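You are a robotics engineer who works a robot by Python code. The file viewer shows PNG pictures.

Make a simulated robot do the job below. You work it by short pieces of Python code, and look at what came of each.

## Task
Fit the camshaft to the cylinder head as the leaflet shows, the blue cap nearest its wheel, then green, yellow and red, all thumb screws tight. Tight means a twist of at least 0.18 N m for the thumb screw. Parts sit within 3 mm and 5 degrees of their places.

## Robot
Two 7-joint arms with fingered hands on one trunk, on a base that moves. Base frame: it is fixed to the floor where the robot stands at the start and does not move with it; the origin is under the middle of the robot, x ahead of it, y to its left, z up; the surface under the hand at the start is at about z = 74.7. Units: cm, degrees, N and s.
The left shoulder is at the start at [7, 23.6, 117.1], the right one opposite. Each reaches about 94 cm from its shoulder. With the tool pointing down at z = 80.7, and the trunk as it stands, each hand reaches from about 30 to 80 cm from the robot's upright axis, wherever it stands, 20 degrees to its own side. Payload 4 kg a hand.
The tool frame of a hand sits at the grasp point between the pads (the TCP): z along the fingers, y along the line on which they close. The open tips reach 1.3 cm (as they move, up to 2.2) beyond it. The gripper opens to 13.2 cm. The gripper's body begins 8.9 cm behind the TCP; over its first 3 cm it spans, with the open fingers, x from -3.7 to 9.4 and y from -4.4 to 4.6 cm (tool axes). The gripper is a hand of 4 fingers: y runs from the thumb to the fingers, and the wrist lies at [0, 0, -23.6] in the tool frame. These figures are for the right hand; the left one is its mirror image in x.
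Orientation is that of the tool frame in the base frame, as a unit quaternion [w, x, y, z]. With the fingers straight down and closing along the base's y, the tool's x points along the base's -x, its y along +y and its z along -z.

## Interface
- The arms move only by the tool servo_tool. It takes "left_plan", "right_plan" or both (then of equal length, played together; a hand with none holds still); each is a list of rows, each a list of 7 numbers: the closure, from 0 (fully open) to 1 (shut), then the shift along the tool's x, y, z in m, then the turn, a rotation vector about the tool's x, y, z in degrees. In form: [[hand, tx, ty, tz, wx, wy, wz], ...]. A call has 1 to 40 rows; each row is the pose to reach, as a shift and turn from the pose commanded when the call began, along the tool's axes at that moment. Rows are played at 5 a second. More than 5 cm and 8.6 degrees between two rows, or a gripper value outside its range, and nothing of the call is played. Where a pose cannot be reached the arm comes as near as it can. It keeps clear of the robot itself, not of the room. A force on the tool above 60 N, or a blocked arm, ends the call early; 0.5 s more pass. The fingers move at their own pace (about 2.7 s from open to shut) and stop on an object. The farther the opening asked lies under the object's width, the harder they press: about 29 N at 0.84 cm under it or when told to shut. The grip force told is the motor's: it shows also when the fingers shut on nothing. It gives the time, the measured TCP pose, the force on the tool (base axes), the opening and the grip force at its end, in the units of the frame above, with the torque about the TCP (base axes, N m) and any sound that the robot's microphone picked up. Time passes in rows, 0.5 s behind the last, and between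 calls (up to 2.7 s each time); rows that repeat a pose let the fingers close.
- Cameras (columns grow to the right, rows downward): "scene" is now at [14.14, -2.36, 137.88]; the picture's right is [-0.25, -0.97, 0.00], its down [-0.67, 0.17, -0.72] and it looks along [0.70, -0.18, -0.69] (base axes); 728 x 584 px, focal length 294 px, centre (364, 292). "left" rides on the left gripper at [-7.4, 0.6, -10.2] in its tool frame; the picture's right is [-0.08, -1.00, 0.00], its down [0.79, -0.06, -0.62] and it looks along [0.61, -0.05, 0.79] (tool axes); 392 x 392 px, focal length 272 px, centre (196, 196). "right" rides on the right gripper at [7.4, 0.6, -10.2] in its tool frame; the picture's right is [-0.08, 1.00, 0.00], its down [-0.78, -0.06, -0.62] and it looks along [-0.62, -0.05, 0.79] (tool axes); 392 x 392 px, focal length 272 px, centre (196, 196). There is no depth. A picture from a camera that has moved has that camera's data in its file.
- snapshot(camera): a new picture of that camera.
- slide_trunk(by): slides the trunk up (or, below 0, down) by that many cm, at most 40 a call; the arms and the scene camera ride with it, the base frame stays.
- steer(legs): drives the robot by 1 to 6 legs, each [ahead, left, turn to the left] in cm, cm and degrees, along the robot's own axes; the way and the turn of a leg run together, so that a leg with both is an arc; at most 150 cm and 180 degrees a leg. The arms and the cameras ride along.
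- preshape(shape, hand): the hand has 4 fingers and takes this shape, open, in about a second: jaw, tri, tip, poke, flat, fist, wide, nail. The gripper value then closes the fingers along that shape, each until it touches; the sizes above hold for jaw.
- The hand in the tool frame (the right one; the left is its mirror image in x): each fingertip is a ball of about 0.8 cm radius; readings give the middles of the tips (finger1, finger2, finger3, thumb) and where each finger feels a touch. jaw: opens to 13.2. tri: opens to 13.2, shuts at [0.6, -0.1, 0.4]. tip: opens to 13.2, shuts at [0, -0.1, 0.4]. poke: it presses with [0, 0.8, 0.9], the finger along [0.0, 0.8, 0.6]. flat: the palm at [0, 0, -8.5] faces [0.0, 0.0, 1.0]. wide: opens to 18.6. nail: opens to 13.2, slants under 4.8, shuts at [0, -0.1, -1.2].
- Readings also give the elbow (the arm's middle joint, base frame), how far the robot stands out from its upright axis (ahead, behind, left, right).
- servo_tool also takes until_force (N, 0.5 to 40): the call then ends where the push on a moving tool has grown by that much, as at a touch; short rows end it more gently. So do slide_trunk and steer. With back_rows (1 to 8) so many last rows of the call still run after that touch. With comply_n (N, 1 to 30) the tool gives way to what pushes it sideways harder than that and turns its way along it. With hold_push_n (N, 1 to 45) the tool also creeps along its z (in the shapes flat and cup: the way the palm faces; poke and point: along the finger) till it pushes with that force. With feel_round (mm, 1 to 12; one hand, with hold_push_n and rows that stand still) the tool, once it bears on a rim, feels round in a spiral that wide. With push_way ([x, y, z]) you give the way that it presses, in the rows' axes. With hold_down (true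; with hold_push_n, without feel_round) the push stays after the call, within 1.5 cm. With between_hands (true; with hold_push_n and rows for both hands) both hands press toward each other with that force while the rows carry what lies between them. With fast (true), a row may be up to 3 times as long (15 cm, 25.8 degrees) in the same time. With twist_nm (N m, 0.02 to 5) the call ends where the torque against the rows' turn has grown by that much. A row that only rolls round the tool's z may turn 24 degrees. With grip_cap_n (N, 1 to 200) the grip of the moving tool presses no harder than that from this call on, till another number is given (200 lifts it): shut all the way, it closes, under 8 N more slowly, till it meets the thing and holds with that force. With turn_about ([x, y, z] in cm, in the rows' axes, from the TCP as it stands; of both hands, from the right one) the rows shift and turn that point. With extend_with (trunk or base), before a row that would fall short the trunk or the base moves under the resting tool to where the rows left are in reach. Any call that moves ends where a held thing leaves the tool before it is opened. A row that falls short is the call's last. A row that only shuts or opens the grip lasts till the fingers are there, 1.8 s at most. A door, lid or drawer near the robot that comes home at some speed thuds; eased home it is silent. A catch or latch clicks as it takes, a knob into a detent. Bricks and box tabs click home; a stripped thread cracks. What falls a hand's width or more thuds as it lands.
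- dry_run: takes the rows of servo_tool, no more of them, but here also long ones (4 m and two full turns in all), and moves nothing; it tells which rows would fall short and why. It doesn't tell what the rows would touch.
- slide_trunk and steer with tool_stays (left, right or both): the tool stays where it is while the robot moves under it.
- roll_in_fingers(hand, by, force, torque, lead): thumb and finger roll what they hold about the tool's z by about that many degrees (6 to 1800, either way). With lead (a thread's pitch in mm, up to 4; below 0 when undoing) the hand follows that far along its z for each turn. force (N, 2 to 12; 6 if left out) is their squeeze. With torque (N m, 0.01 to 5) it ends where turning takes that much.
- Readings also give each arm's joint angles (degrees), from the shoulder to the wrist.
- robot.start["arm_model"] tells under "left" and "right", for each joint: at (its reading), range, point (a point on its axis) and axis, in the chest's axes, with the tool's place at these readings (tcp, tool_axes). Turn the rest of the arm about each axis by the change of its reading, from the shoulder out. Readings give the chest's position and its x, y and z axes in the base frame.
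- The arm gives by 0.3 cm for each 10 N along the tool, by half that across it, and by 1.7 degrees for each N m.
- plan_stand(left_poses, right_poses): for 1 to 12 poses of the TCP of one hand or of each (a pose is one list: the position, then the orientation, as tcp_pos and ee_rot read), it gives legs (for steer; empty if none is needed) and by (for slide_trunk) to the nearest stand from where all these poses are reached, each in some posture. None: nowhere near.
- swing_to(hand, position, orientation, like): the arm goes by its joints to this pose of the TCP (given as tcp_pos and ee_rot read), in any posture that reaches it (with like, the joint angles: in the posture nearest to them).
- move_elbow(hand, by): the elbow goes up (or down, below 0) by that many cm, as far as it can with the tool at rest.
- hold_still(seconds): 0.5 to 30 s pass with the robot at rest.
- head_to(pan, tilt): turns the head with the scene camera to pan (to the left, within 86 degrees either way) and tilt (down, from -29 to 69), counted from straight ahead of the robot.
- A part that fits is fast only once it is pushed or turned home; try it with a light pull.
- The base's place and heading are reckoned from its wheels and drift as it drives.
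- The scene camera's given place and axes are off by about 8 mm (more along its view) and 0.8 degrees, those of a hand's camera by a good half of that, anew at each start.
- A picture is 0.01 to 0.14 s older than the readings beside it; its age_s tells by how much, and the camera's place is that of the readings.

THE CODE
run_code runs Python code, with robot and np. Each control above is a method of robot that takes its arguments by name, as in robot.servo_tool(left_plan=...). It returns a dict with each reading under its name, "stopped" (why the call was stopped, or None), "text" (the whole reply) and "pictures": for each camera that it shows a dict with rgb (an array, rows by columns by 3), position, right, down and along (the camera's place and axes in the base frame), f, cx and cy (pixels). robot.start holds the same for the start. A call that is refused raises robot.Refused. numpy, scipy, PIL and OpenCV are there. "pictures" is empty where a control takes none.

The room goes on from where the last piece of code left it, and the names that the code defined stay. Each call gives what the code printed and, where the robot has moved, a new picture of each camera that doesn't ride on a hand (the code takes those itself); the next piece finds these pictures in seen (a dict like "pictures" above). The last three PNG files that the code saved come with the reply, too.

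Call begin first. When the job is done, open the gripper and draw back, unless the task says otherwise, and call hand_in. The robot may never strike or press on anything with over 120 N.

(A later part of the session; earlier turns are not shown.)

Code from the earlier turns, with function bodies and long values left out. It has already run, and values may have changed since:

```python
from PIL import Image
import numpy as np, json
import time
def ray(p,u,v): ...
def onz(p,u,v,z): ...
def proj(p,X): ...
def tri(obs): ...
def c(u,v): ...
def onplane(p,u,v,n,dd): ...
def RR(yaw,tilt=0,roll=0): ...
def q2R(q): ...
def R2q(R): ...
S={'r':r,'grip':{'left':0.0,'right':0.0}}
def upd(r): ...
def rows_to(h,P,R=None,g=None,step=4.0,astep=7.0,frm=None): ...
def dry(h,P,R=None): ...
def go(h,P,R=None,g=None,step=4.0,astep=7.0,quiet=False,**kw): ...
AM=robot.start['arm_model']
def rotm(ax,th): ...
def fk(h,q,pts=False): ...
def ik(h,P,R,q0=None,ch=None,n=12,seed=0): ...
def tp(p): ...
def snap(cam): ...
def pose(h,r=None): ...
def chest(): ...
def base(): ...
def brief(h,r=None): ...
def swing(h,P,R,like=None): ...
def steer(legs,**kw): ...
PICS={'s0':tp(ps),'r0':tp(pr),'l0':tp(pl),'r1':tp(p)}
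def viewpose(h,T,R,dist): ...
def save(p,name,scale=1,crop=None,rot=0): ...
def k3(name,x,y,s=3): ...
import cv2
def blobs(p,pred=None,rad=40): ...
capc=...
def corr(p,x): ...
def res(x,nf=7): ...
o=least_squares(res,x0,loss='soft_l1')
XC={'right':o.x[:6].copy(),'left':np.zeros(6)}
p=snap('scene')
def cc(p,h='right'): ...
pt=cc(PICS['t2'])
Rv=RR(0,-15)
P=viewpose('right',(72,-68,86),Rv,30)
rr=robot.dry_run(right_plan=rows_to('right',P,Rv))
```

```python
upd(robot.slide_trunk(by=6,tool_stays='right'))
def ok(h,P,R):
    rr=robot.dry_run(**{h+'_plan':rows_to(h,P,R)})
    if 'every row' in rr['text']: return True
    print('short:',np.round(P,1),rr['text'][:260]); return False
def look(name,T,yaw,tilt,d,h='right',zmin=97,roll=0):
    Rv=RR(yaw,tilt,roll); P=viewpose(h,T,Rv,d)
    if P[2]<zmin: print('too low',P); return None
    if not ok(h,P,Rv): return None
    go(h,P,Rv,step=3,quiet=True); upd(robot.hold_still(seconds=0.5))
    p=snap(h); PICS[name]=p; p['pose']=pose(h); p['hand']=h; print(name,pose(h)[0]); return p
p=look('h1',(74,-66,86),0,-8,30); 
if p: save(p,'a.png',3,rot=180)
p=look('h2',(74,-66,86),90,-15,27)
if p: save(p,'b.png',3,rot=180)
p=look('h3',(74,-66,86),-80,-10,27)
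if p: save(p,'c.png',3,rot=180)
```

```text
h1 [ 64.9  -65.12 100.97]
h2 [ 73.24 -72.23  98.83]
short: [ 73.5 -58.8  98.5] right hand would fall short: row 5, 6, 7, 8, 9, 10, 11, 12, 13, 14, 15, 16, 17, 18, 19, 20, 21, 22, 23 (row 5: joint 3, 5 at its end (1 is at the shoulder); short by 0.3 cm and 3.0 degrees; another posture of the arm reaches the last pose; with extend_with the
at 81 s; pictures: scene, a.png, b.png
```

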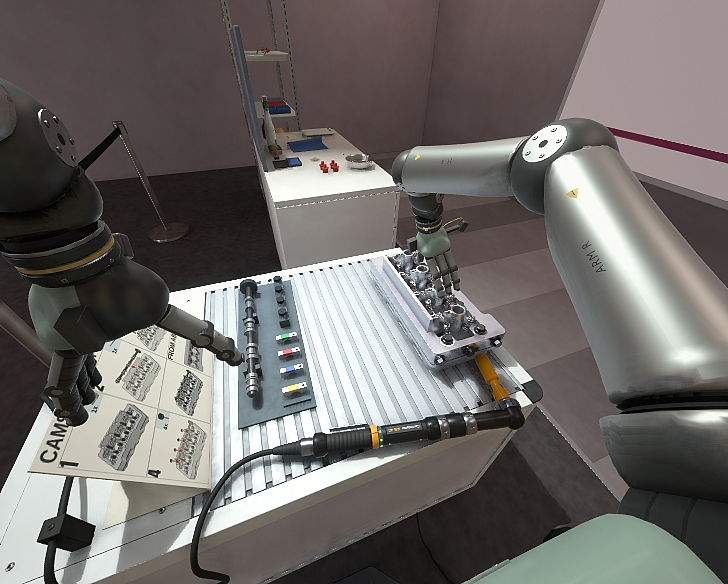

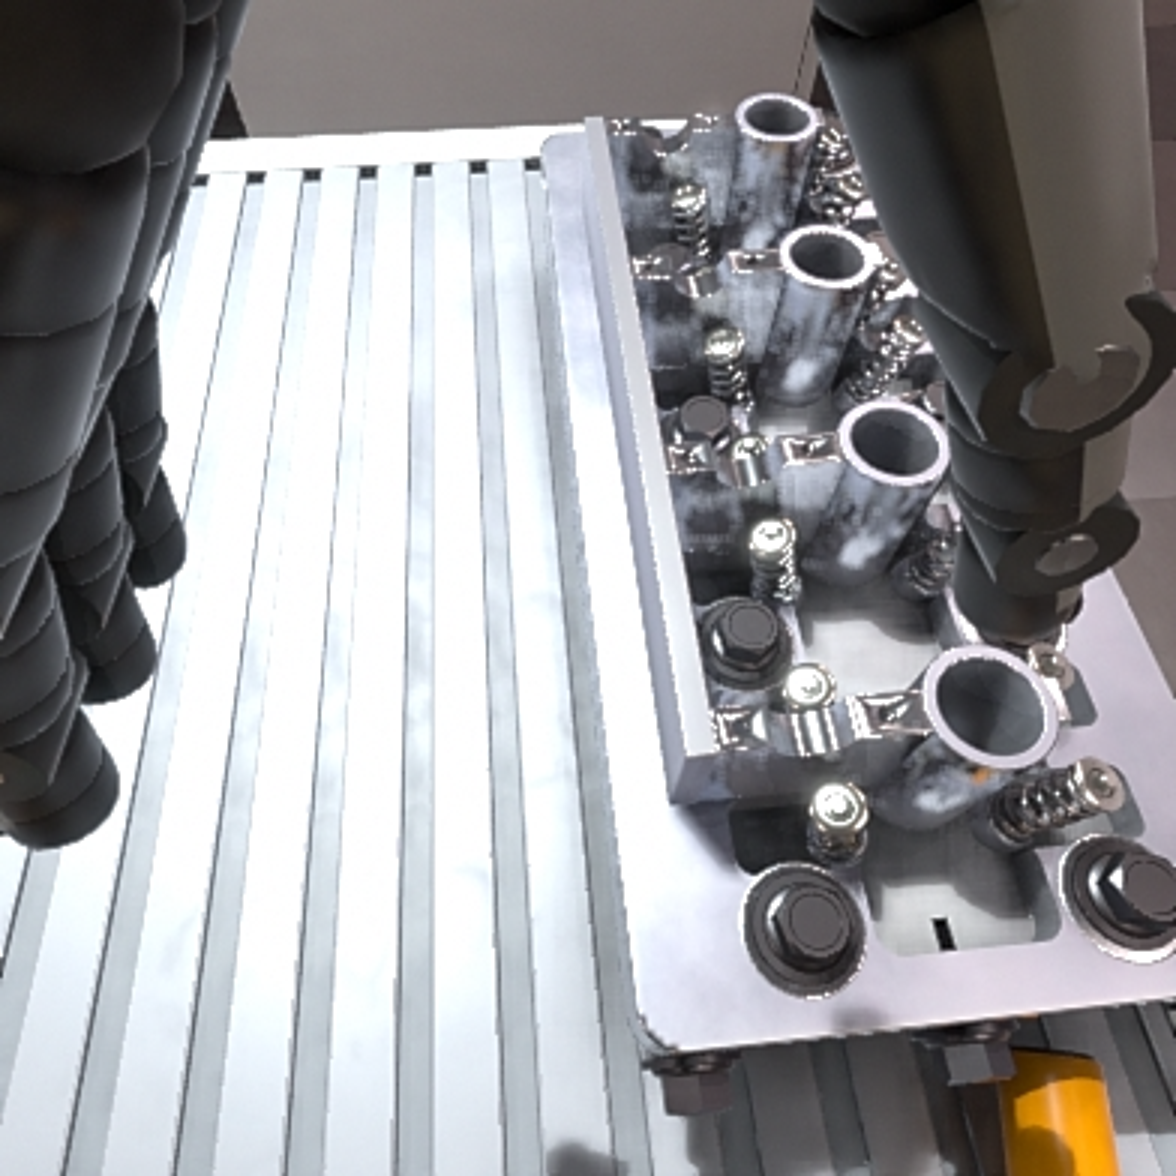

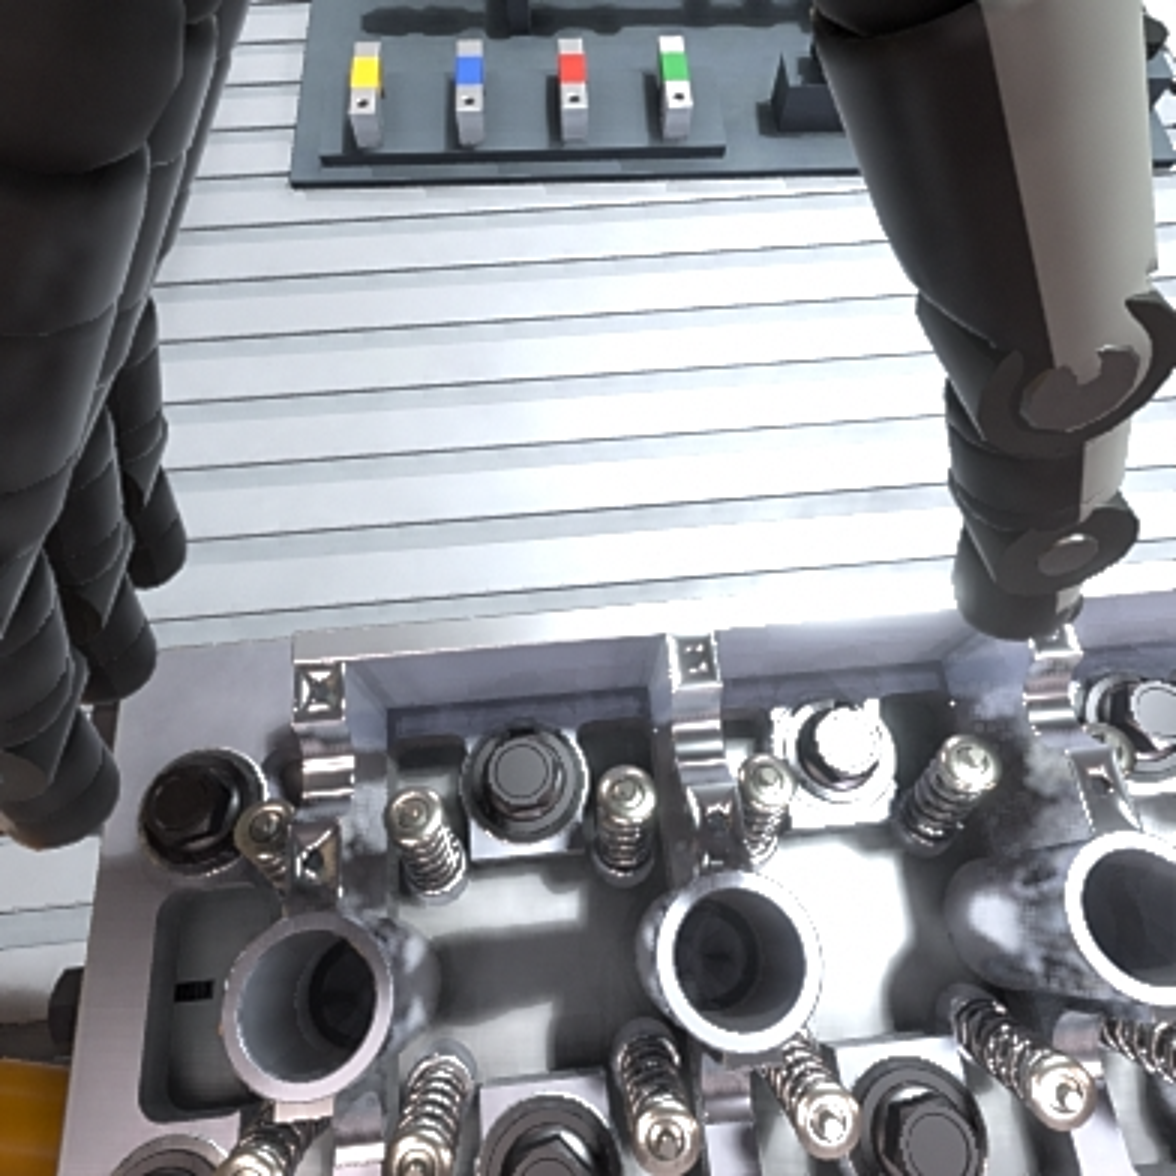

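```python
def k3(name,x,y,s=3): 
    p=PICS[name]; return (cc(p,p.get('hand','right')),392-x/s,392-y/s)
for n,a,b in [('tube1',(990,705),(307,1005)),('tube2',(893,443),(737,961)),('s1 L hole',(738,727),(319,688)),('s1 R hole',(884,714),(313,860)),('s2 L',(688,457),(697,660)),('s2 R',(808,449),(718,817)),
 ('wall corner',(686,756),(294,633)),('valve',(838,805),(268,828)),('valve2',(809,686),(415,813)),('bolt',(812,922),(185,812)),('s3R',(752,261),(1097,779))]:
    print(n,*tri([k3('h1',*a),k3('h2',*b)]))
```

```text
tube1 [ 66.66 -77.74  89.22] [array([-0.1, -0.1]), array([-0.1,  0.1])]
tube2 [ 76.78 -77.72  89.12] [array([-0.2, -0.1]), array([-0.2,  0.4])]
s1 L hole [ 66.65 -70.14  89.24] [array([-0., -0.]), array([-0.,  0.])]
s1 R hole [ 66.67 -74.53  89.21] [array([-0.1, -0.1]), array([-0.1,  0.2])]
s2 L [ 76.86 -70.23  89.1 ] [array([0.3, 0.2]), array([ 0.3, -0.4])]
s2 R [ 76.74 -74.48  89.26] [array([0.6, 0.4]), array([ 0.6, -0.8])]
wall corner [ 65.92 -68.5   89.25] [array([-0.1, -0.1]), array([-0.1,  0.1])]
valve [ 64.7  -73.31  86.88] [array([-0.2, -0.1]), array([-0.2,  0.2])]
valve2 [ 68.72 -73.29  86.82] [array([0.3, 0.2]), array([ 0.2, -0.3])]
bolt [ 61.63 -72.29  85.11] [array([-1. , -0.6]), array([-0.9,  0.9])]
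s3R [ 86.61 -74.39  89.42] [array([0.2, 0.2]), array([ 0.2, -0.3])]
at 81 s; pictures: none, as the robot has not moved
```

```python
def chest_at(ub,vb,hd,z): return np.array([ub,vb,z],float),rotm([0,0,1],np.radians(hd))
tg={'camT':(92,-21,80.5),'camH':(91.5,-72.3,89.5),'capY':(64.6,-30,78.5),'seat1':(66.7,-72.3,90.5),'seat4':(97,-74.5,93),'scr3':(103.3,-32,80.5),'scr4':(109.2,-32.2,80.5)}
for (ub,vb,hd,z) in [(14,-45,80,112),(14,-50,90,108)]:
    print('stand',ub,vb,hd,z)
    for n,T in tg.items():
        o=ik('right',T,RR(0),None,chest_at(ub,vb,hd,z),n=8)
        print(n,[(round(x[0]),x[1].round().tolist(),x[2].round().tolist()) for x in o[:3]])
```

```text
stand 14 -45 80 112
camT [(23, [124.0, 37.0, 124.0, 76.0, 40.0, 38.0, 138.0], [65.0, -24.0, 125.0])]
camH []
capY [(6, [119.0, 6.0, 114.0, 138.0, 51.0, 1.0, 122.0], [50.0, -14.0, 128.0])]
seat1 [(9, [161.0, 56.0, 32.0, 115.0, 67.0, 24.0, 65.0], [68.0, -44.0, 130.0])]
seat4 []
scr3 [(18, [128.0, 62.0, 129.0, 47.0, 30.0, 56.0, 124.0], [72.0, -36.0, 119.0]), (7, [28.0, 52.0, 62.0, 51.0, -14.0, -108.0, -69.0], [69.0, -38.0, 96.0])]
scr4 []
stand 14 -50 90 108
camT [(32, [136.0, 44.0, 115.0, 74.0, 36.0, 44.0, 136.0], [64.0, -27.0, 124.0])]
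camH []
capY [(6, [124.0, 11.0, 104.0, 138.0, 52.0, 9.0, 123.0], [47.0, -15.0, 127.0]), (6, [137.0, 14.0, 109.0, 138.0, 37.0, 10.0, 121.0], [49.0, -20.0, 131.0])]
seat1 [(0, [170.0, 60.0, 12.0, 113.0, 77.0, 27.0, 69.0], [68.0, -43.0, 125.0])]
seat4 []
scr3 [(22, [148.0, 68.0, 108.0, 44.0, 32.0, 62.0, 126.0], [71.0, -37.0, 116.0]), (4, [18.0, 60.0, 72.0, 49.0, -6.0, -111.0, -75.0], [69.0, -38.0, 94.0])]
scr4 []
at 81 s; pictures: none, as the robot has not moved
```

```python
_AX={h:np.array(AM[h]['axis'])/np.linalg.norm(AM[h]['axis'],axis=1)[:,None] for h in AM}
_PT={h:np.array(AM[h]['point']) for h in AM}; _AT={h:np.array(AM[h]['at']) for h in AM}
_TA={}
for h in AM:
    u_,s_,vt=np.linalg.svd(np.array(AM[h]['tool_axes']).T); _TA[h]=u_@vt
def fkj(h,q):
    R=np.eye(3); t=np.zeros(3); P=np.zeros((7,3)); Ax=np.zeros((7,3)); th=np.radians(q-_AT[h])
    for i in range(7):
        ax=_AX[h][i]; p=_PT[h][i]; P[i]=R@p+t; Ax[i]=R@ax
        Ri=rotm(ax,th[i]); t=R@(p-Ri@p)+t; R=R@Ri
    T=R@np.array(AM[h]['tcp'])+t
    J=np.vstack([np.cross(Ax,T-P).T,Ax.T*30])*np.pi/180
    return T,R@_TA[h],J,P
def rvec(R):
    c=np.clip((np.trace(R)-1)/2,-1,1); a=np.arccos(c); w=np.array([R[2,1]-R[1,2],R[0,2]-R[2,0],R[1,0]-R[0,1]])
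    n=np.linalg.norm(w); return w/n*a if n>1e-9 else np.zeros(3)
def ik1(h,Pc,Rc,q,it=70,ns=1.0):
    rg=np.array(AM[h]['range']); mid=rg.mean(1); half=(rg[:,1]-rg[:,0])/2; q=np.array(q,float)
    for k in range(it):
        T,RT,J,P=fkj(h,q); e=np.r_[Pc-T,rvec(Rc@RT.T)*30]
        Ji=J.T@np.linalg.inv(J@J.T+np.eye(6)*(0.0005 if k>10 else 0.02))
        g=-((q-mid)/half)**5*8*ns*(k<it-8)
        dq=Ji@e+(np.eye(7)-Ji@J)@g
        m=np.abs(dq).max()
        if m>20: dq*=20/m
        q=np.clip(q+dq,rg[:,0],rg[:,1])
    T,RT,J,P=fkj(h,q); e=np.r_[Pc-T,rvec(Rc@RT.T)*30]
    return q,np.linalg.norm(e),P
def ik(h,P,R,q0=None,ch=None,n=12,seed=0):
    cp,cR=ch or chest(); Pc=cR.T@(np.array(P)-cp); Rc=cR.T@R
    rg=np.array(AM[h]['range']); mid=rg.mean(1); half=(rg[:,1]-rg[:,0])/2
    rs=np.random.RandomState(seed); out=[]
    st=([q0] if q0 is not None else [])+[mid+half*rs.uniform(-.9,.9,7) for _ in range(n)]
    for s in st:
        q,e,Pp=ik1(h,Pc,Rc,s)
        if e<0.1 and not any(np.abs(q-x[1]).max()<12 for x in out):
            out.append((float(np.min(np.minimum(q-rg[:,0],rg[:,1]-q))),q,cR@Pp[3]+cp))
    out.sort(key=lambda x:-x[0]); return out
t0=time.time()
for (ub,vb,hd,z) in [(11,-45,45,115),(11,-55,60,115),(13,-65,70,115)]:
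    print('stand',ub,vb,hd,z)
    for n,T in tg.items():
        o=ik('right',T,RR(0),None,chest_at(ub,vb,hd,z),n=20)
        print(n,[(round(x[0]),x[1].round().astype(int).tolist(),int(x[2][2])) for x in o[:4]])
print(time.time()-t0)
```

```text
stand 11 -45 45 115
camT [(19, [69, 12, 4, 21, 7, -92, -65], 106), (18, [70, 14, 5, 20, -11, -91, -49], 106)]
camH [(29, [127, 40, 118, 64, 50, 47, 111], 128), (26, [-31, 119, -13, 61, -58, 44, 34], 127), (17, [-32, 130, -34, 69, -23, 52, 59], 131), (14, [-35, 133, -41, 71, -8, 53, 70], 131)]
capY [(5, [-60, 142, 35, 111, -49, 10, 110], 127)]
seat1 [(20, [127, 16, 94, 124, 56, 21, 80], 134), (14, [36, 133, -59, 124, -60, 20, 51], 133), (6, [19, 141, -59, 125, -40, 24, 55], 139)]
seat4 [(18, [-47, 129, -40, 48, 8, 68, 81], 127), (18, [-48, 126, -24, 44, -29, 68, 51], 126), (13, [128, 53, 134, 41, 35, 68, 104], 125), (8, [79, 65, 20, 10, -62, -102, -49], 115)]
scr3 []
scr4 []
stand 11 -55 60 115
camT [(15, [70, 24, 8, 17, -2, -90, -53], 107)]
camH [(35, [135, 43, 105, 75, 48, 42, 109], 130), (27, [0, 120, -48, 75, -50, 41, 47], 130), (16, [-19, 131, -60, 80, -7, 49, 74], 134)]
capY [(10, [-56, 136, 28, 109, -48, 12, 116], 127), (4, [116, -19, 137, 109, 47, 12, 155], 127)]
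seat1 [(13, [129, 21, 86, 131, 57, 19, 81], 135), (5, [48, 142, -70, 131, -63, 18, 59], 132)]
seat4 [(28, [-20, 119, -41, 54, -47, 57, 42], 128), (26, [144, 53, 110, 56, 40, 58, 108], 129), (19, [-30, 128, -65, 61, 19, 60, 92], 130)]
scr3 []
scr4 []
stand 13 -65 70 115
camT []
camH [(33, [137, 41, 98, 85, 49, 36, 112], 132), (22, [14, 125, -61, 86, -48, 37, 57], 132), (11, [-15, 136, -70, 90, 1, 44, 85], 136)]
capY [(8, [116, -13, 138, 103, 45, 16, 164], 127), (7, [96, 58, -108, 99, -77, 1, 110], 116)]
seat1 [(4, [129, 18, 84, 140, 57, 18, 85], 135), (2, [53, 145, -70, 139, -65, 17, 73], 132)]
seat4 [(24, [1, 123, -57, 68, -47, 50, 51], 131), (24, [146, 49, 98, 68, 46, 50, 114], 131), (16, [-18, 131, -72, 74, 7, 55, 87], 134), (15, [-26, 132, -77, 72, 27, 53, 101], 133)]
scr3 []
scr4 []
20.535258293151855
at 81 s; pictures: none, as the robot has not moved
```

```python
F2=[135,43,105,75,48,42,109]; F3=[0,120,-48,75,-50,41,47]
def marg(h,T,R,ch,q0):
    cp,cR=ch; q,e,Pp=ik1(h,cR.T@(np.array(T)-cp),cR.T@R,q0,it=40); rg=np.array(AM[h]['range'])
    return (int(np.min(np.minimum(q-rg[:,0],rg[:,1]-q))) if e<0.1 else -1),q
for fam,nm in [(F2,'F2'),(F3,'F3')]:
  for hd in (45,60):
    for cz,z in [(115,80),(115,92),(115,100),(122,92)]:
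        print(nm,'hd',hd,'chest',cz,'z',z,' | '.join(' '.join('%3d'%marg('right',(u,dv,z),RR(0),chest_at(11,0,hd,cz),fam)[0] for u in (66,77,87,97,101)) for dv in (-25,-10,5,20)))
```

```text
F2 hd 45 chest 115 z 80  20  31  27   3  -1 |  15  27  24   6  -1 |   3  14  17  -1  -1 |  -1   9   2  -1  -1
F2 hd 45 chest 115 z 92  16  28  30  14  -1 |  12  24  28   9  -1 |   0  13  17  -1  -1 |  -1   8  -1  -1  -1
F2 hd 45 chest 115 z 100  19  26  29  14  -1 |   7  22  28   7  -1 |  -1  13  14  -1  -1 |  -1   5  -1  -1  -1
F2 hd 45 chest 122 z 92  17  30  31   9  -1 |  13  26  25   8  -1 |   2  14  17  -1  -1 |  -1   8   1  -1  -1
F2 hd 60 chest 115 z 80  21  33  36  23  -1 |  11  33  31  19   3 |  14  27  23  10  -1 |   7  17  13  -1  -1
F2 hd 60 chest 115 z 92  18  27  28  24  24 |   7  29  32  30  18 |  10  25  29  16   3 |   4  20  14  -1  -1
F2 hd 60 chest 115 z 100  20  24  21  12  18 |  10  26  29  26  20 |   6  23  31  16   3 |   3  20  12  -1  -1
F2 hd 60 chest 122 z 92  18  30  32  34  10 |   8  31  34  24  11 |  12  28  26  13  -1 |   6  18  14  -1  -1
F3 hd 45 chest 115 z 80  19  31  34   0  -1 |  15  30  20  -1  -1 |  17  14   5  -1  -1 |  -1  -1  -1  -1  -1
F3 hd 45 chest 115 z 92  12  19  22  17   1 |  12  21  18   8   1 |  17  13   7  -1  -1 |   0  -1  -1  -1  -1
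F3 hd 45 chest 115 z 100   6  12  15  13   6 |  14  14  11   4   5 |  13   9   2  -1  -1 |  -1  -1  -1  -1  -1
F3 hd 45 chest 122 z 92  17  25  29   9  -1 |  13  27  22   5  -1 |  18  15   8  -1  -1 |   0  -1  -1  -1  -1
F3 hd 60 chest 115 z 80   9  20  31  33  -1 |  11  27  34  21   3 |  14  29  29   5  -1 |  17  15   6  -1  -1
F3 hd 60 chest 115 z 92  -1   9  19  30  28 |   8  16  21  24  21 |  11  21  21  15   9 |  16  14   9   1  -1
F3 hd 60 chest 115 z 100  -1   3  13  24  28 |   4  10  14  17  18 |  13  14  13   9   9 |  12   9   4  -1  -1
F3 hd 60 chest 122 z 92   2  14  26  37  16 |   8  22  28  30  13 |  12  28  26  12   1 |  18  17  12  -1  -1
at 81 s; pictures: none, as the robot has not moved
```

```python
go('right',(62,-66,108),RR(45,0),step=3)
r=upd(robot.slide_trunk(by=15)); print(r['chest position'],r['trunk travel left (down, up)'])
steer([[0,0,60]]); brief('right'); brief('left')
o=ik('right',(72,-42,120),RR(0),F2,n=0); print(o)
```

```text
right t 82.8 pos [ 62.01 -65.73 107.97] z [-0.001, -0.002, -1.0] yaw 44.9 F [ 0.2  0.1 -0.4] M [ 0.    0.   -0.01] w 13.19 gf 0.2 J [132.8, 43.1, -132.2, 90.4, -79.9, 29.5, -6.2] stop None
[13.64, -27.73, 139.24] [-87.5, 6.5]
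base [  6.14 -30.06  59.9 ] stop None
right t 88.5 pos [ 65.     0.18 122.92] z [0.001, -0.001, -1.0] yaw 104.7 F [ 0.3 -0.2 -0.2] M [ 0.   -0.02  0.  ] w 13.19 gf 0.0 J [133.6, 42.7, -133.2, 90.3, -79.5, 30.2, -6.3] stop None
left t 88.5 pos [ 15.78   9.65 132.63] z [-0.003, 0.001, -1.0] yaw 60.0 F [0.2 0.1 0.1] M [-0.02 -0.01  0.01] w 13.21 gf 0.0 J [137.5, 32.0, -98.4, 120.8, -84.3, 43.1, -92.0] stop None
[(27.42338073882781, array([133.67,  16.09,  92.31, 113.47,  56.58,  31.63, 101.27]), array([ 52.9 , -21.83, 161.78]))]
at 88 s; pictures: scene
```

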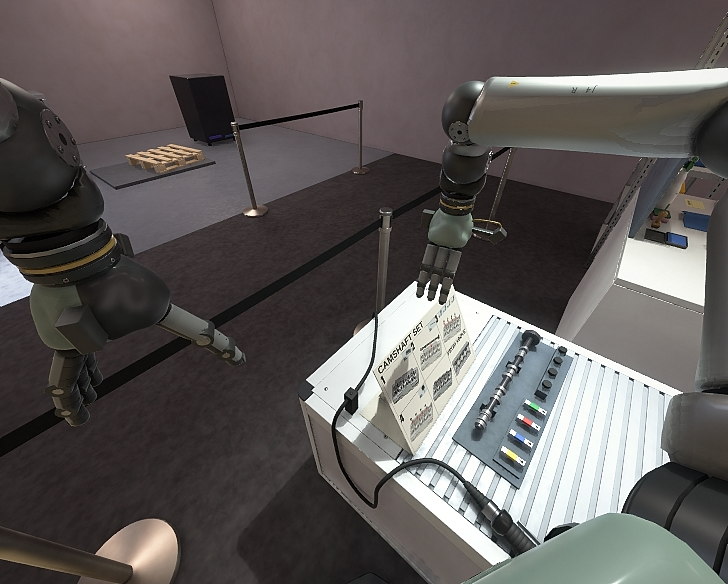

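```python
r=swing('right',(72,-42,120),RR(0),like=o[0][1]); print(r['right_elbow'])
upd(robot.head_to(pan=-65,tilt=45))
```

```text
Traceback (most recent call last):
  File "code28", line 2, in <module>
    r=swing('right',(72,-42,120),RR(0),like=o[0][1]); print(r['right_elbow'])
  File "code9", line 19, in swing
    r=upd(robot.swing_to(hand=h,position=[float(x) for x in W@np.array(P,float)],orientation=R2q(W@R),**kw)); brief(h); return r
          ~~~~~~~~~~~~~~^^^^^^^^^^^^^^^^^^^^^^^^^^^^^^^^^^^^^^^^^^^^^^^^^^^^^^^^^^^^^^^^^^^^^^^^^^^^^^^^^^^
Refused: it found no way there; nothing moved
at 88 s; pictures: scene
```

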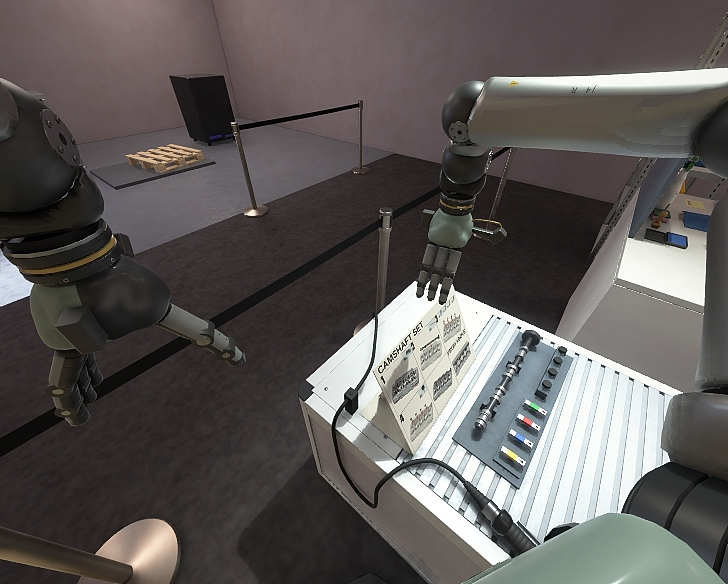

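```python
done=False
for T,yaw in [((92,-25,118),60),((90,-10,120),90),((85,-30,118),30),((80,-10,118),100)]:
    o=ik('right',T,RR(yaw),F2,n=0)
    if not o: print('no ik',T); continue
    print(T,o[0])
    try:
        r=swing('right',T,RR(yaw),like=o[0][1]); done=True; break
    except robot.Refused as e: print('refused',e)
print(done)
```

```text
(92, -25, 118) (24.403874722661136, array([123.14,  34.78, 122.25,  53.94,  59.6 ,  51.14,  84.62]), array([ 60.97, -26.58, 152.79]))
refused it found no way there; nothing moved
(90, -10, 120) (7.239646224192427, array([118.62,  30.04, 139.76,  41.96,  56.78,  62.72,  69.42]), array([ 60.06, -22.45, 151.23]))
refused it found no way there; nothing moved
(85, -30, 118) (26.9416818270443, array([127.87,  22.99, 110.38,  82.13,  57.06,  38.66,  99.26]), array([ 56.76, -22.44, 157.48]))
refused it found no way there; nothing moved
(80, -10, 118) (19.389218810567797, array([120.56,   5.9 , 118.84,  77.19,  64.61,  36.34,  56.24]), array([ 50.77, -12.87, 155.54]))
refused it found no way there; nothing moved
False
at 88 s; pictures: scene
```

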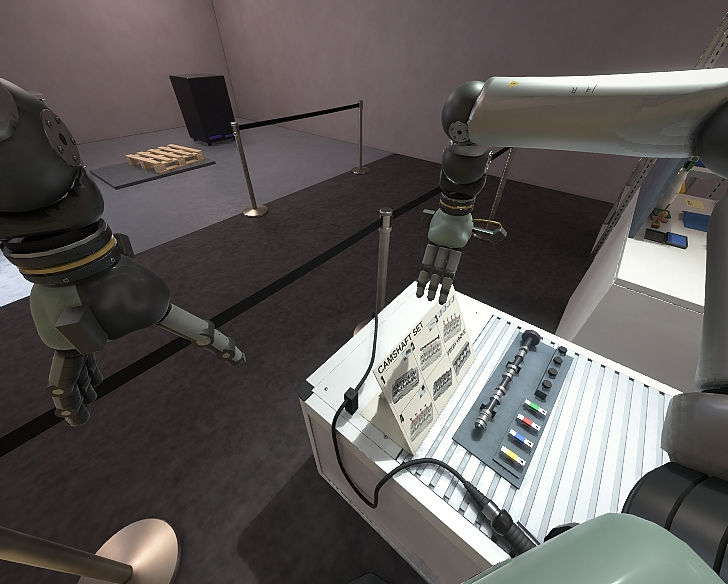

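```python
done=False
for T,yaw in [((85,-25,118),30),((75,-10,120),60),((85,-40,118),0)]:
    o=ik('right',T,RR(yaw),F3,n=0)
    if not o: print('no ik',T); continue
    print(T,o[0])
    try:
        r=swing('right',T,RR(yaw),like=o[0][1]); done=True; break
    except robot.Refused as e: print('refused',e)
print(done)
if done:
    for T,yaw in [((88,-40,116),0),((90,-45,116),20)]:
        o=ik('right',T,RR(yaw),F2,n=0); print(o)
        try:
            r=swing('right',T,RR(yaw),like=o[0][1]); break
        except robot.Refused as e: print('refused',e)
upd(robot.head_to(pan=-65,tilt=45))
```

```text
(85, -25, 118) (19.000813421973376, array([-23.75, 128.  , -10.31,  79.95, -56.12,  40.2 ,  37.59]), array([ 59.76, -40.07, 157.34]))
right t 96.5 pos [ 84.96 -25.04 117.96] z [-0.002, -0.002, -1.0] yaw 29.9 F [-0.1 -0.1  0.8] M [-0.02  0.01 -0.03] w 13.19 gf 0.1 J [-23.8, 127.4, -8.8, 79.5, -58.6, 39.7, 36.3] stop None
True
[(34.65402690518915, array([132.87,  36.73, 109.72,  75.09,  49.35,  43.36, 117.53]), array([ 60.06, -30.48, 156.32]))]
right t 105.5 pos [ 88.09 -39.96 116.12] z [-0.003, -0.006, -1.0] yaw 0.2 F [ 0.9 -0.   0.6] M [-0.05 -0.01 -0.01] w 13.2 gf 0.0 J [134.4, 36.8, 110.2, 75.7, 47.4, 44.6, 116.0] stop None
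at 107 s; pictures: scene
```

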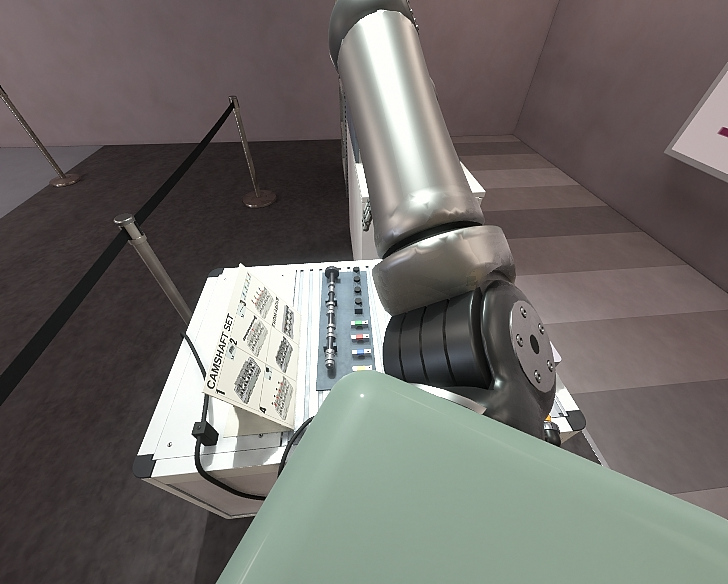

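```python
def drive(u,v,hd=None,**kw):
    b=base(); h=np.radians(b[2]); d=np.array([u,v])-b[:2]
    loc=[d[0]*np.cos(h)+d[1]*np.sin(h),-d[0]*np.sin(h)+d[1]*np.cos(h)]
    legs=[loc+[0]]
    if hd is not None and abs(hd-b[2])>0.5: legs.append([0,0,hd-b[2]])
    return steer(legs,**kw)
drive(10.5,-20)
brief('right')
r=upd(robot.slide_trunk(by=-20)); brief('right'); print(chest()[0])
p=look('c1',(90,-21,80),0,-15,28,zmin=90)
if p: save(p,'a.png',3,rot=180)
p=look('c2',(92,-24,80),90,-15,30,zmin=90)
if p: save(p,'b.png',3,rot=180)
brief('right')
```

```text
base [ 10.01 -20.45  60.2 ] stop None
right t 108.9 pos [ 92.34 -29.65 116.06] z [-0.003, -0.006, -1.0] yaw 0.4 F [ 0.7 -0.6  0.2] M [-0.02  0.01  0.  ] w 13.2 gf 0.1 J [134.4, 36.9, 110.2, 75.7, 47.4, 44.5, 115.9] stop None
right t 112.0 pos [ 92.34 -29.75  96.09] z [-0.002, -0.004, -1.0] yaw 0.3 F [-0.6  0.2  0.5] M [-0.   -0.02 -0.04] w 13.2 gf 0.1 J [134.3, 36.9, 110.3, 75.6, 47.3, 44.6, 116.0] stop None
[ 10.76 -20.18 119.48]
c1 [ 83.3  -20.36  94.1 ]
c2 [ 91.39 -31.2   95.49]
right t 117.3 pos [ 91.39 -31.2   95.49] z [-0.006, -0.257, -0.967] yaw 89.9 F [-0.1 -0.6  0.2] M [-0.03 -0.01  0.02] w 13.2 gf 0.0 J [111.4, 27.6, 97.6, 74.0, 66.2, 33.5, 41.7] stop None
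at 117 s; pictures: scene, a.png, b.png
```

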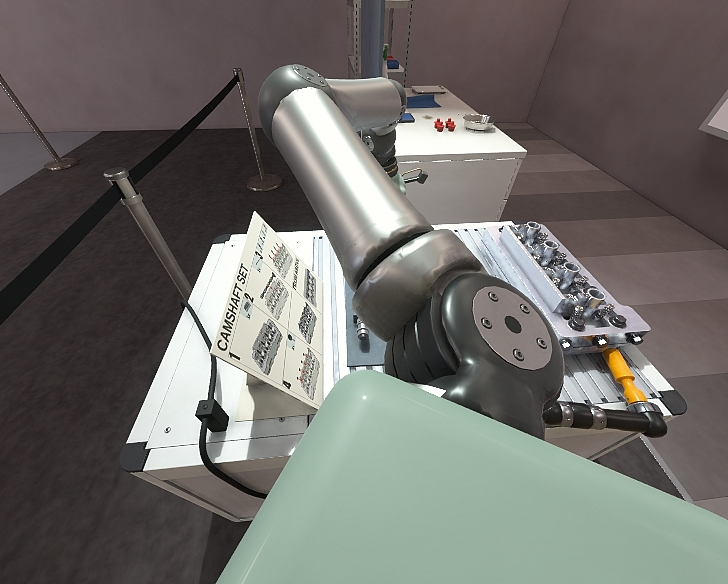

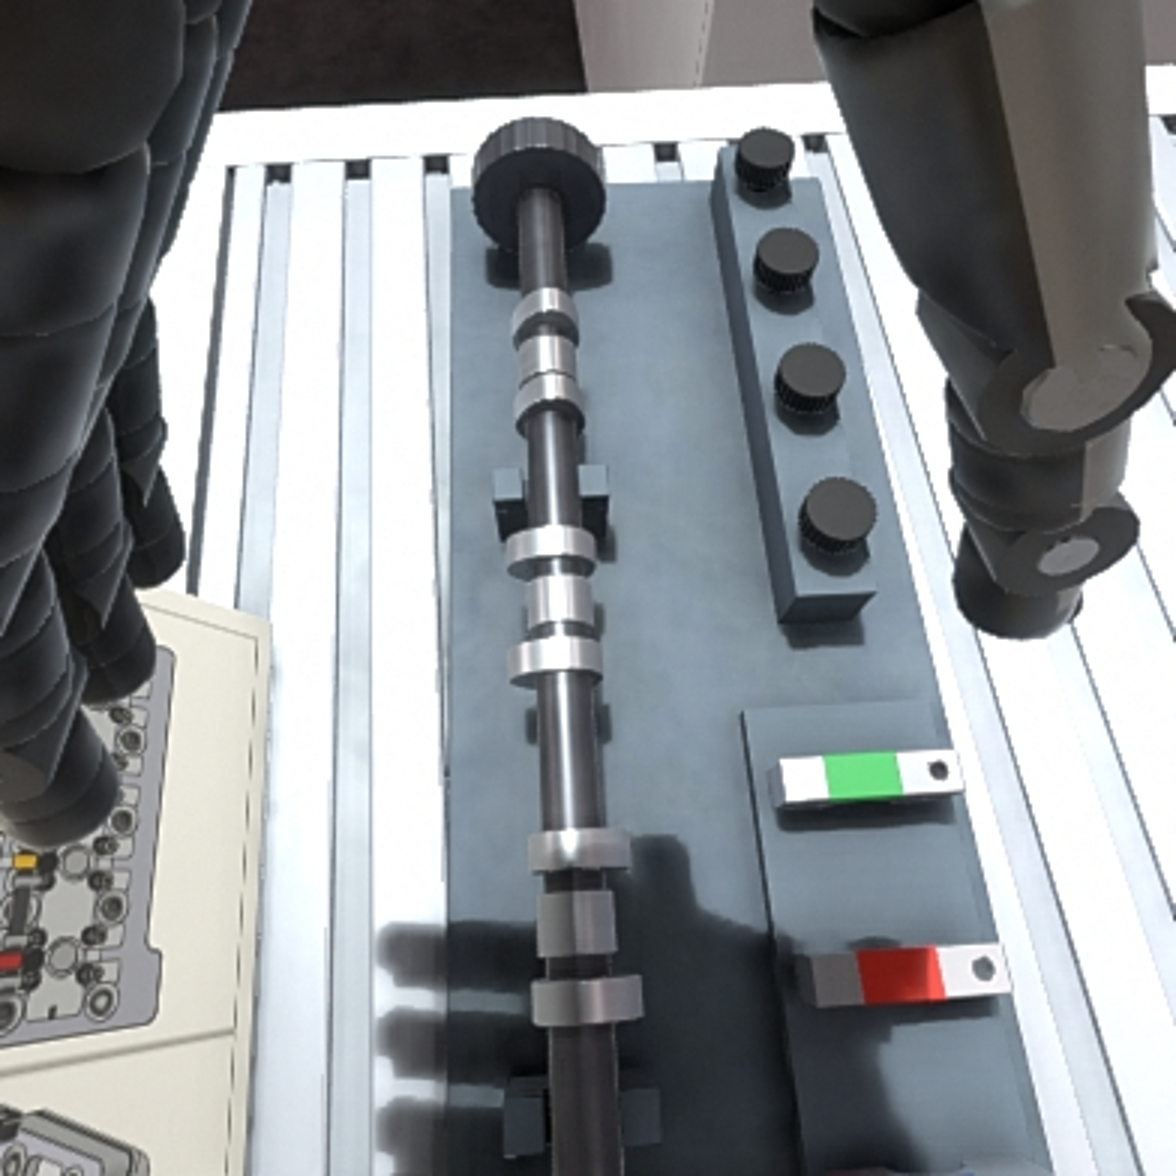

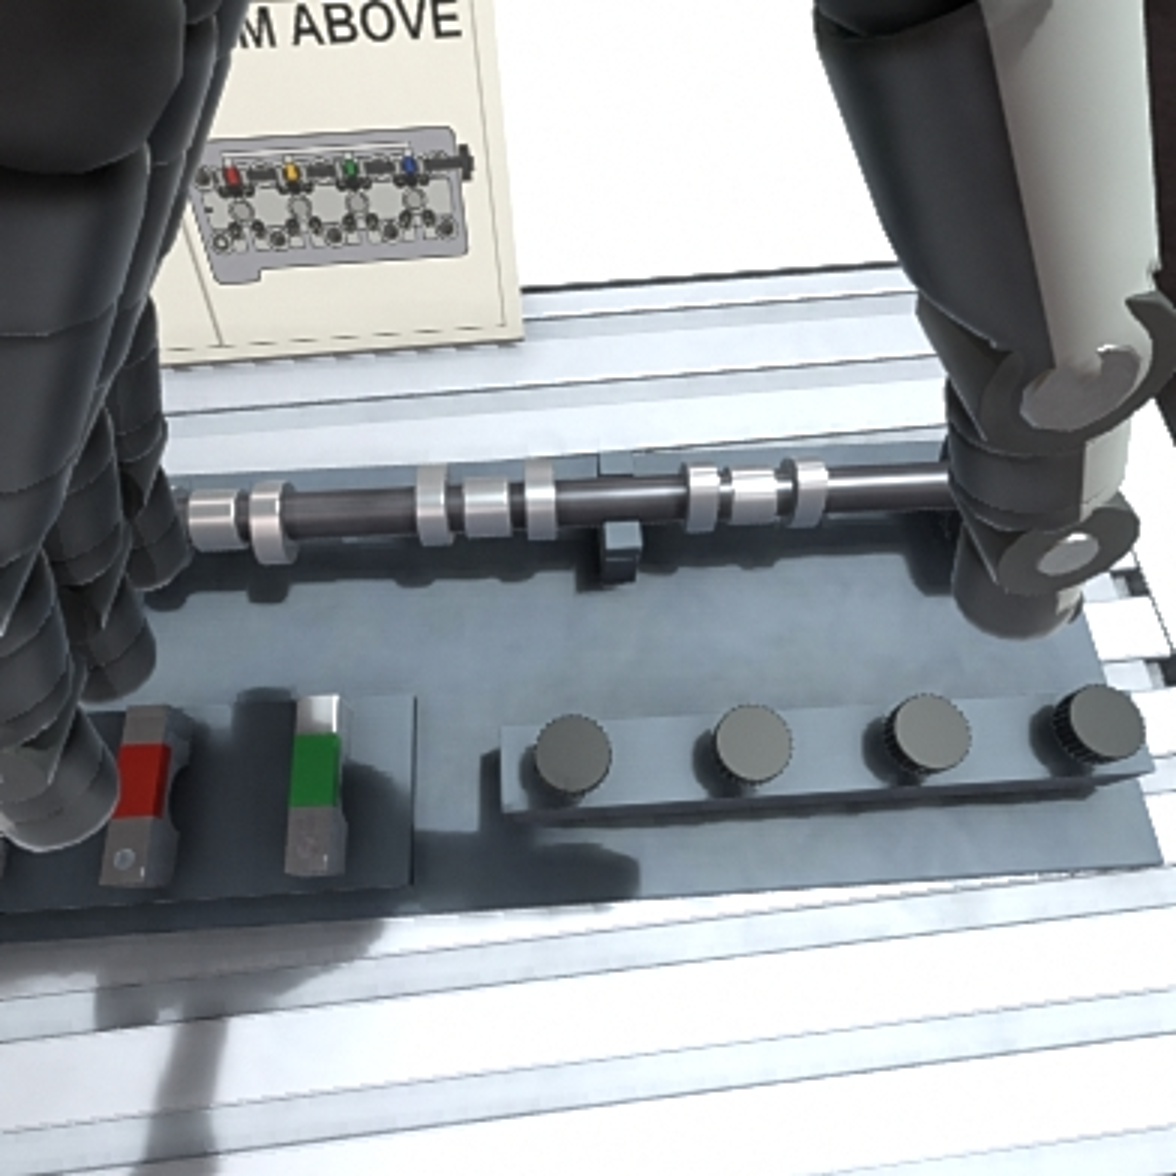

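```python
for n,a,b in [('scr1',(839,511),(573,752)),('scr2',(811,372),(753,741)),('scr3',(787,254),(929,731)),('scr4',(766,150),(1106,720)),('green',(864,776),(315,770)),('redhole',(984,967),(124,859)),
  ('blk R near out',(609,493),(606,551)),('blk R far out',(605,464),(642,549)),('blk L near out',(495,498),(598,452)),('blk L far out',(493,468),(634,450))]:
    print(n,*tri([k3('c1',*a),k3('c2',*b)]))
def axisfit(lines):
    # lines: (picname,(x1,y1),(x2,y2)) centre lines in 3x rotated picture
    Ns=[];ds=[]
    for nm,a,b in lines:
        o,d1=ray(*k3(nm,*a)); _,d2=ray(*k3(nm,*b)); n=np.cross(d1,d2); n/=np.linalg.norm(n); Ns.append(n); ds.append(n@o)
    Ns=np.array(Ns); ds=np.array(ds)
    def at(u):
        s=np.linalg.lstsq(Ns[:,1:],ds-Ns[:,0]*u,rcond=None)[0]; return np.r_[u,s]
    return at
at=axisfit([('c1',(542,250),(585,1100)),('c2',(350,513),(900,486))])
for u in (68,78,88,98,108): print(at(u))
save(PICS['c2'],'a.png',8,crop=(100,190,290,260),rot=180)
save(PICS['c1'],'b.png',8,crop=(170,140,250,280),rot=180)
```

```text
scr1 [ 91.41 -30.45  80.9 ] [array([-0.2, -0.2]), array([-0.2,  0.2])]
scr2 [ 97.24 -30.62  80.97] [array([-0.2, -0.2]), array([-0.2,  0.3])]
scr3 [103.03 -30.81  80.97] [array([-0.2, -0.3]), array([-0.3,  0.3])]
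scr4 [108.92 -30.98  80.99] [array([-0.1, -0.2]), array([-0.2,  0.2])]
green [ 82.65 -29.93  79.13] [array([-0.1, -0.1]), array([-0.1,  0.1])]
redhole [ 76.74 -32.24  79.27] [array([-0.9, -0.8]), array([-0.9,  0.6])]
blk R near out [ 93.36 -22.76  79.67] [array([-0.8, -0.9]), array([-0.8,  0.9])]
blk R far out [ 94.71 -22.73  79.52] [array([-0.6, -0.7]), array([-0.6,  0.7])]
blk L near out [ 93.42 -18.59  79.87] [array([-0.5, -0.6]), array([-0.5,  0.6])]
blk L far out [ 94.83 -18.54  79.69] [array([-0.2, -0.3]), array([-0.2,  0.3])]
[ 68.   -19.9   79.54]
[ 78.   -20.21  79.57]
[ 88.   -20.52  79.59]
[ 98.   -20.82  79.61]
[108.   -21.13  79.64]
at 117 s; pictures: a.png, b.png
```

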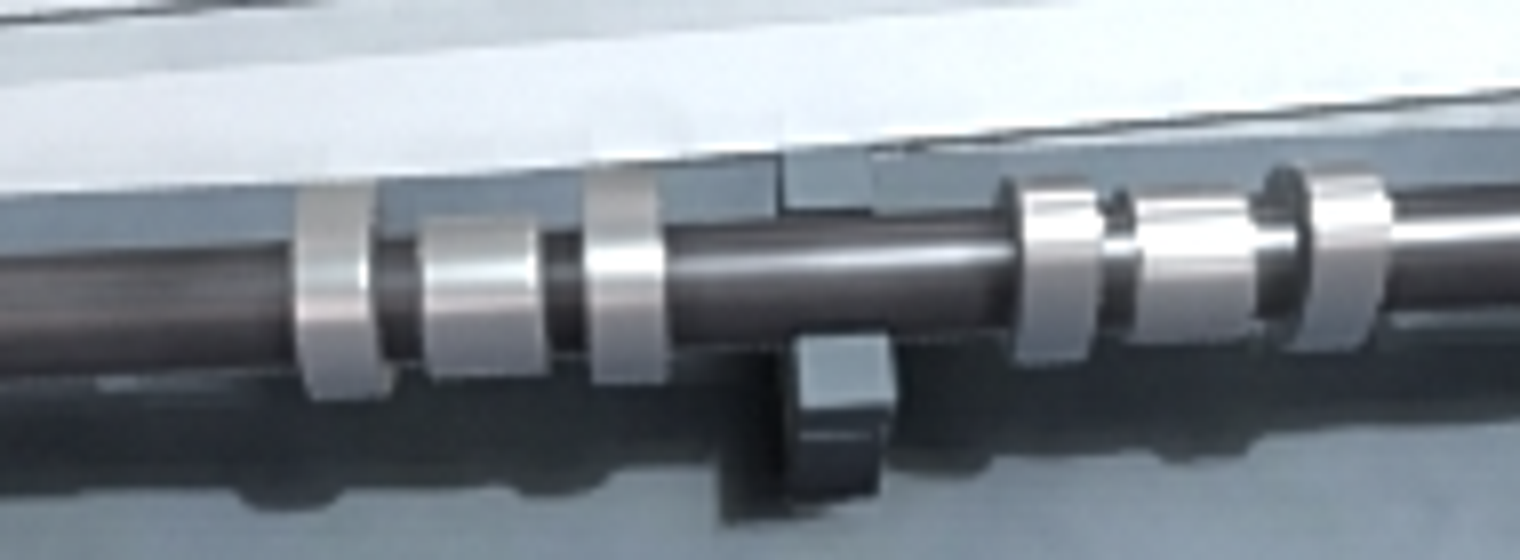

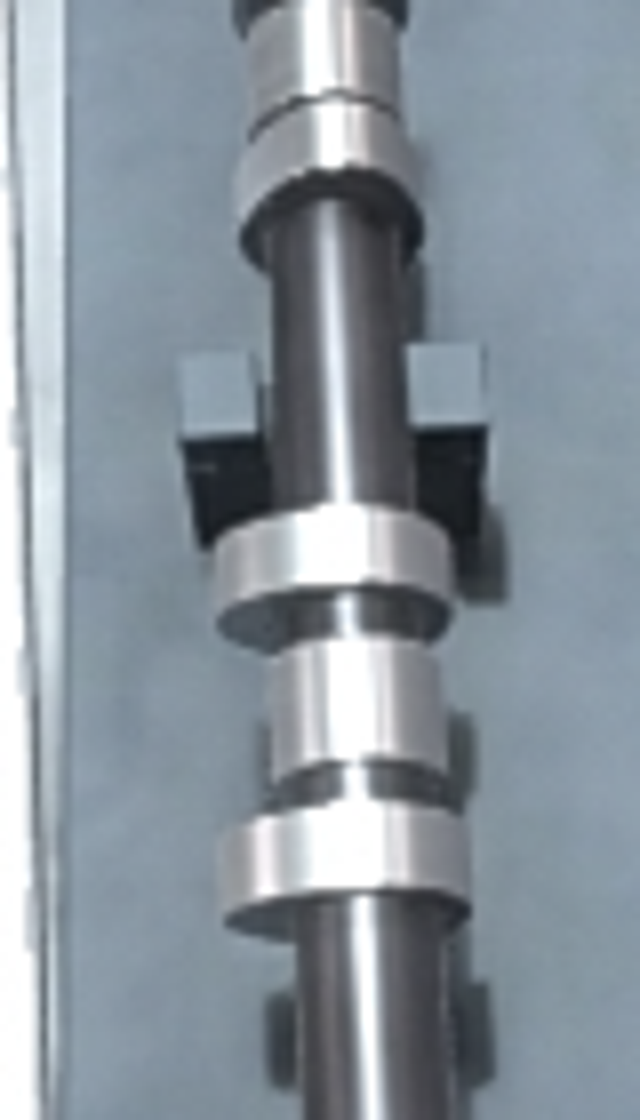

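```python
from PIL import ImageDraw
def projN(p,X):
    d=X-np.array(p['position']); z=d@np.array(p['along'])
    return p['cx']+p['f']*(d@np.array(p['right']))/z, p['cy']+p['f']*(d@np.array(p['down']))/z
def ortho(name,u0,u1,v0,v1,z,s=40,grid=1,marks=(),gain=1):
    # picture: u to the right, v up
    p=PICS[name]; p=cc(p,p.get('hand','right'))
    us=u0+(np.arange(int(round((u1-u0)*s)))+.5)/s; vs=v1-(np.arange(int(round((v1-v0)*s)))+.5)/s
    Ug,Vg=np.meshgrid(us,vs); X=np.stack([Ug,Vg,np.full_like(Ug,z)],-1)
    a,b=projN(p,X)
    im=cv2.remap(np.asarray(p['rgb']).astype(np.uint8),(a-.5).astype(np.float32),(b-.5).astype(np.float32),cv2.INTER_CUBIC)
    if gain!=1: im=(255*(im/255.)**(1/gain)).astype(np.uint8)
    im=Image.fromarray(im); d=ImageDraw.Draw(im)
    if grid:
        for u in np.arange(np.ceil(u0/grid)*grid,u1,grid):
            d.line([((u-u0)*s,0),((u-u0)*s,10)],fill=(255,0,0)); d.text(((u-u0)*s+2,10),'%g'%u,fill=(255,0,0))
            for v in np.arange(np.ceil(v0/grid)*grid,v1,grid):
                x,y=(u-u0)*s,(v1-v)*s; d.ellipse([x-1,y-1,x+1,y+1],fill=(255,0,0))
        for v in np.arange(np.ceil(v0/grid)*grid,v1,grid):
            d.line([(0,(v1-v)*s),(10,(v1-v)*s)],fill=(255,0,0)); d.text((12,(v1-v)*s-5),'%g'%v,fill=(255,0,0))
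    for m in marks:
        x,y=(m[0]-u0)*s,(v1-m[1])*s
        if len(m)>2: rr=m[2]*s; d.ellipse([x-rr,y-rr,x+rr,y+rr],outline=(0,255,0))
        else: d.line([(x-7,y),(x+7,y)],fill=(0,255,0)); d.line([(x,y-7),(x,y+7)],fill=(0,255,0))
    d.text((im.width-50,im.height-12),name,fill=(255,255,0))
    return im
def vstack(ims,name):
    w=max(i.width for i in ims); o=Image.new('RGB',(w,sum(i.height+4 for i in ims))); y=0
    for i in ims: o.paste(i,(0,y)); y+=i.height+4
    if name: o.save(name)
    return o
def hstack(ims,name):
    h=max(i.height for i in ims); o=Image.new('RGB',(sum(i.width+4 for i in ims),h)); x=0
    for i in ims: o.paste(i,(x,0)); x+=i.width+4
    if name: o.save(name)
    return o
vstack([ortho('c1',74,113,-25,-16,79.6,36),ortho('c2',74,113,-25,-16,79.6,36),ortho('t1',62,101,-25,-16,79.6,36)],'a.png')
go('right',(85,-30,98),RR(0),step=3)
def grip(g,h='right',n=1,**kw):
    r=upd(robot.servo_tool(**{h+'_plan':[[float(g),0,0,0,0,0,0]]*n},**kw)); S['grip'][h]=g; return r
TIP={}
for sh in ['jaw','tri','tip','nail']:
    upd(robot.preshape(shape=sh,hand='right')); S['grip']['right']=0
    for g in (0.5,0.65,0.75,0.85):
        r=grip(g); TIP[sh,g]=r['right_fingertips']; print(sh,g,r['right_gripper_width'],r['right_fingertips'])
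        if g==0.75: PICS['shape_'+sh]=snap('right')
hstack([Image.fromarray(np.asarray(PICS['shape_'+s]['rgb'])[::-1,::-1].astype(np.uint8)) for s in ['jaw','tri','tip','nail']],'b.png')
```

```text
right t 120.4 pos [ 84.74 -30.09  98.01] z [0.004, -0.002, -1.0] yaw 0.4 F [0.5 0.2 0.5] M [-0.04  0.04  0.02] w 13.2 gf 0.2 J [134.7, 24.8, 101.3, 95.8, 52.3, 36.0, 110.7] stop None
jaw 0.5 6.63 [[2.37, 4.0, 0.46], [-0.02, 4.0, 0.5], [-2.25, 4.01, 0.49], [0.0, -4.38, 0.43]]
jaw 0.65 4.58 [[2.3, 3.1, 0.56], [-0.03, 3.19, 0.48], [-2.33, 3.09, 0.54], [-0.06, -3.19, 0.32]]
jaw 0.75 3.35 [[2.3, 2.5, 0.45], [0.03, 2.36, 0.54], [-2.34, 2.41, 0.49], [0.0, -2.41, 0.32]]
jaw 0.85 1.76 [[2.31, 1.68, 0.46], [0.0, 1.66, 0.54], [-2.28, 1.69, 0.55], [-0.06, -1.71, 0.36]]
tri 0.5 6.49 [[2.36, 3.95, 0.54], [-0.01, 4.0, 0.49], [-2.32, 9.87, -0.9], [-0.01, -4.31, 0.46]]
tri 0.65 4.36 [[2.29, 3.18, 0.44], [0.02, 3.06, 0.44], [-2.32, 9.83, -0.74], [-0.02, -3.06, 0.37]]
tri 0.75 3.16 [[2.33, 2.37, 0.5], [0.0, 2.45, 0.52], [-2.32, 9.83, -0.74], [0.03, -2.54, 0.32]]
tri 0.85 2.0 [[2.24, 1.73, 0.45], [0.03, 1.67, 0.45], [-2.31, 9.9, -0.83], [0.08, -1.74, 0.33]]
tip 0.5 6.58 [[2.3, 9.95, -0.9], [0.04, 4.06, 0.48], [-2.32, 10.33, -1.28], [0.04, -4.35, 0.4]]
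tip 0.65 4.54 [[2.34, 10.12, -1.15], [-0.05, 3.07, 0.62], [-2.29, 10.04, -1.01], [0.04, -3.35, 0.31]]
tip 0.75 3.26 [[2.26, 10.14, -1.02], [0.0, 2.4, 0.55], [-2.31, 10.22, -1.25], [-0.04, -2.53, 0.26]]
tip 0.85 1.94 [[2.25, 9.83, -0.97], [0.03, 1.77, 0.46], [-2.32, 10.05, -0.97], [-0.01, -1.97, 0.29]]
nail 0.5 6.72 [[2.32, 9.86, -0.78], [-0.04, 3.09, 0.05], [-2.35, 9.78, -0.79], [0.06, -3.92, 0.16]]
nail 0.65 4.78 [[2.31, 9.94, -0.87], [0.03, 3.01, -1.1], [-2.28, 10.2, -1.23], [0.02, -3.34, -1.14]]
nail 0.75 3.15 [[2.33, 9.96, -1.01], [0.05, 2.43, -1.08], [-2.3, 9.94, -1.02], [0.0, -2.59, -1.18]]
nail 0.85 1.89 [[2.28, 10.15, -1.2], [-0.03, 1.67, -1.07], [-2.3, 9.94, -1.02], [-0.01, -1.97, -1.28]]
at 149 s; pictures: scene, a.png, b.png
```

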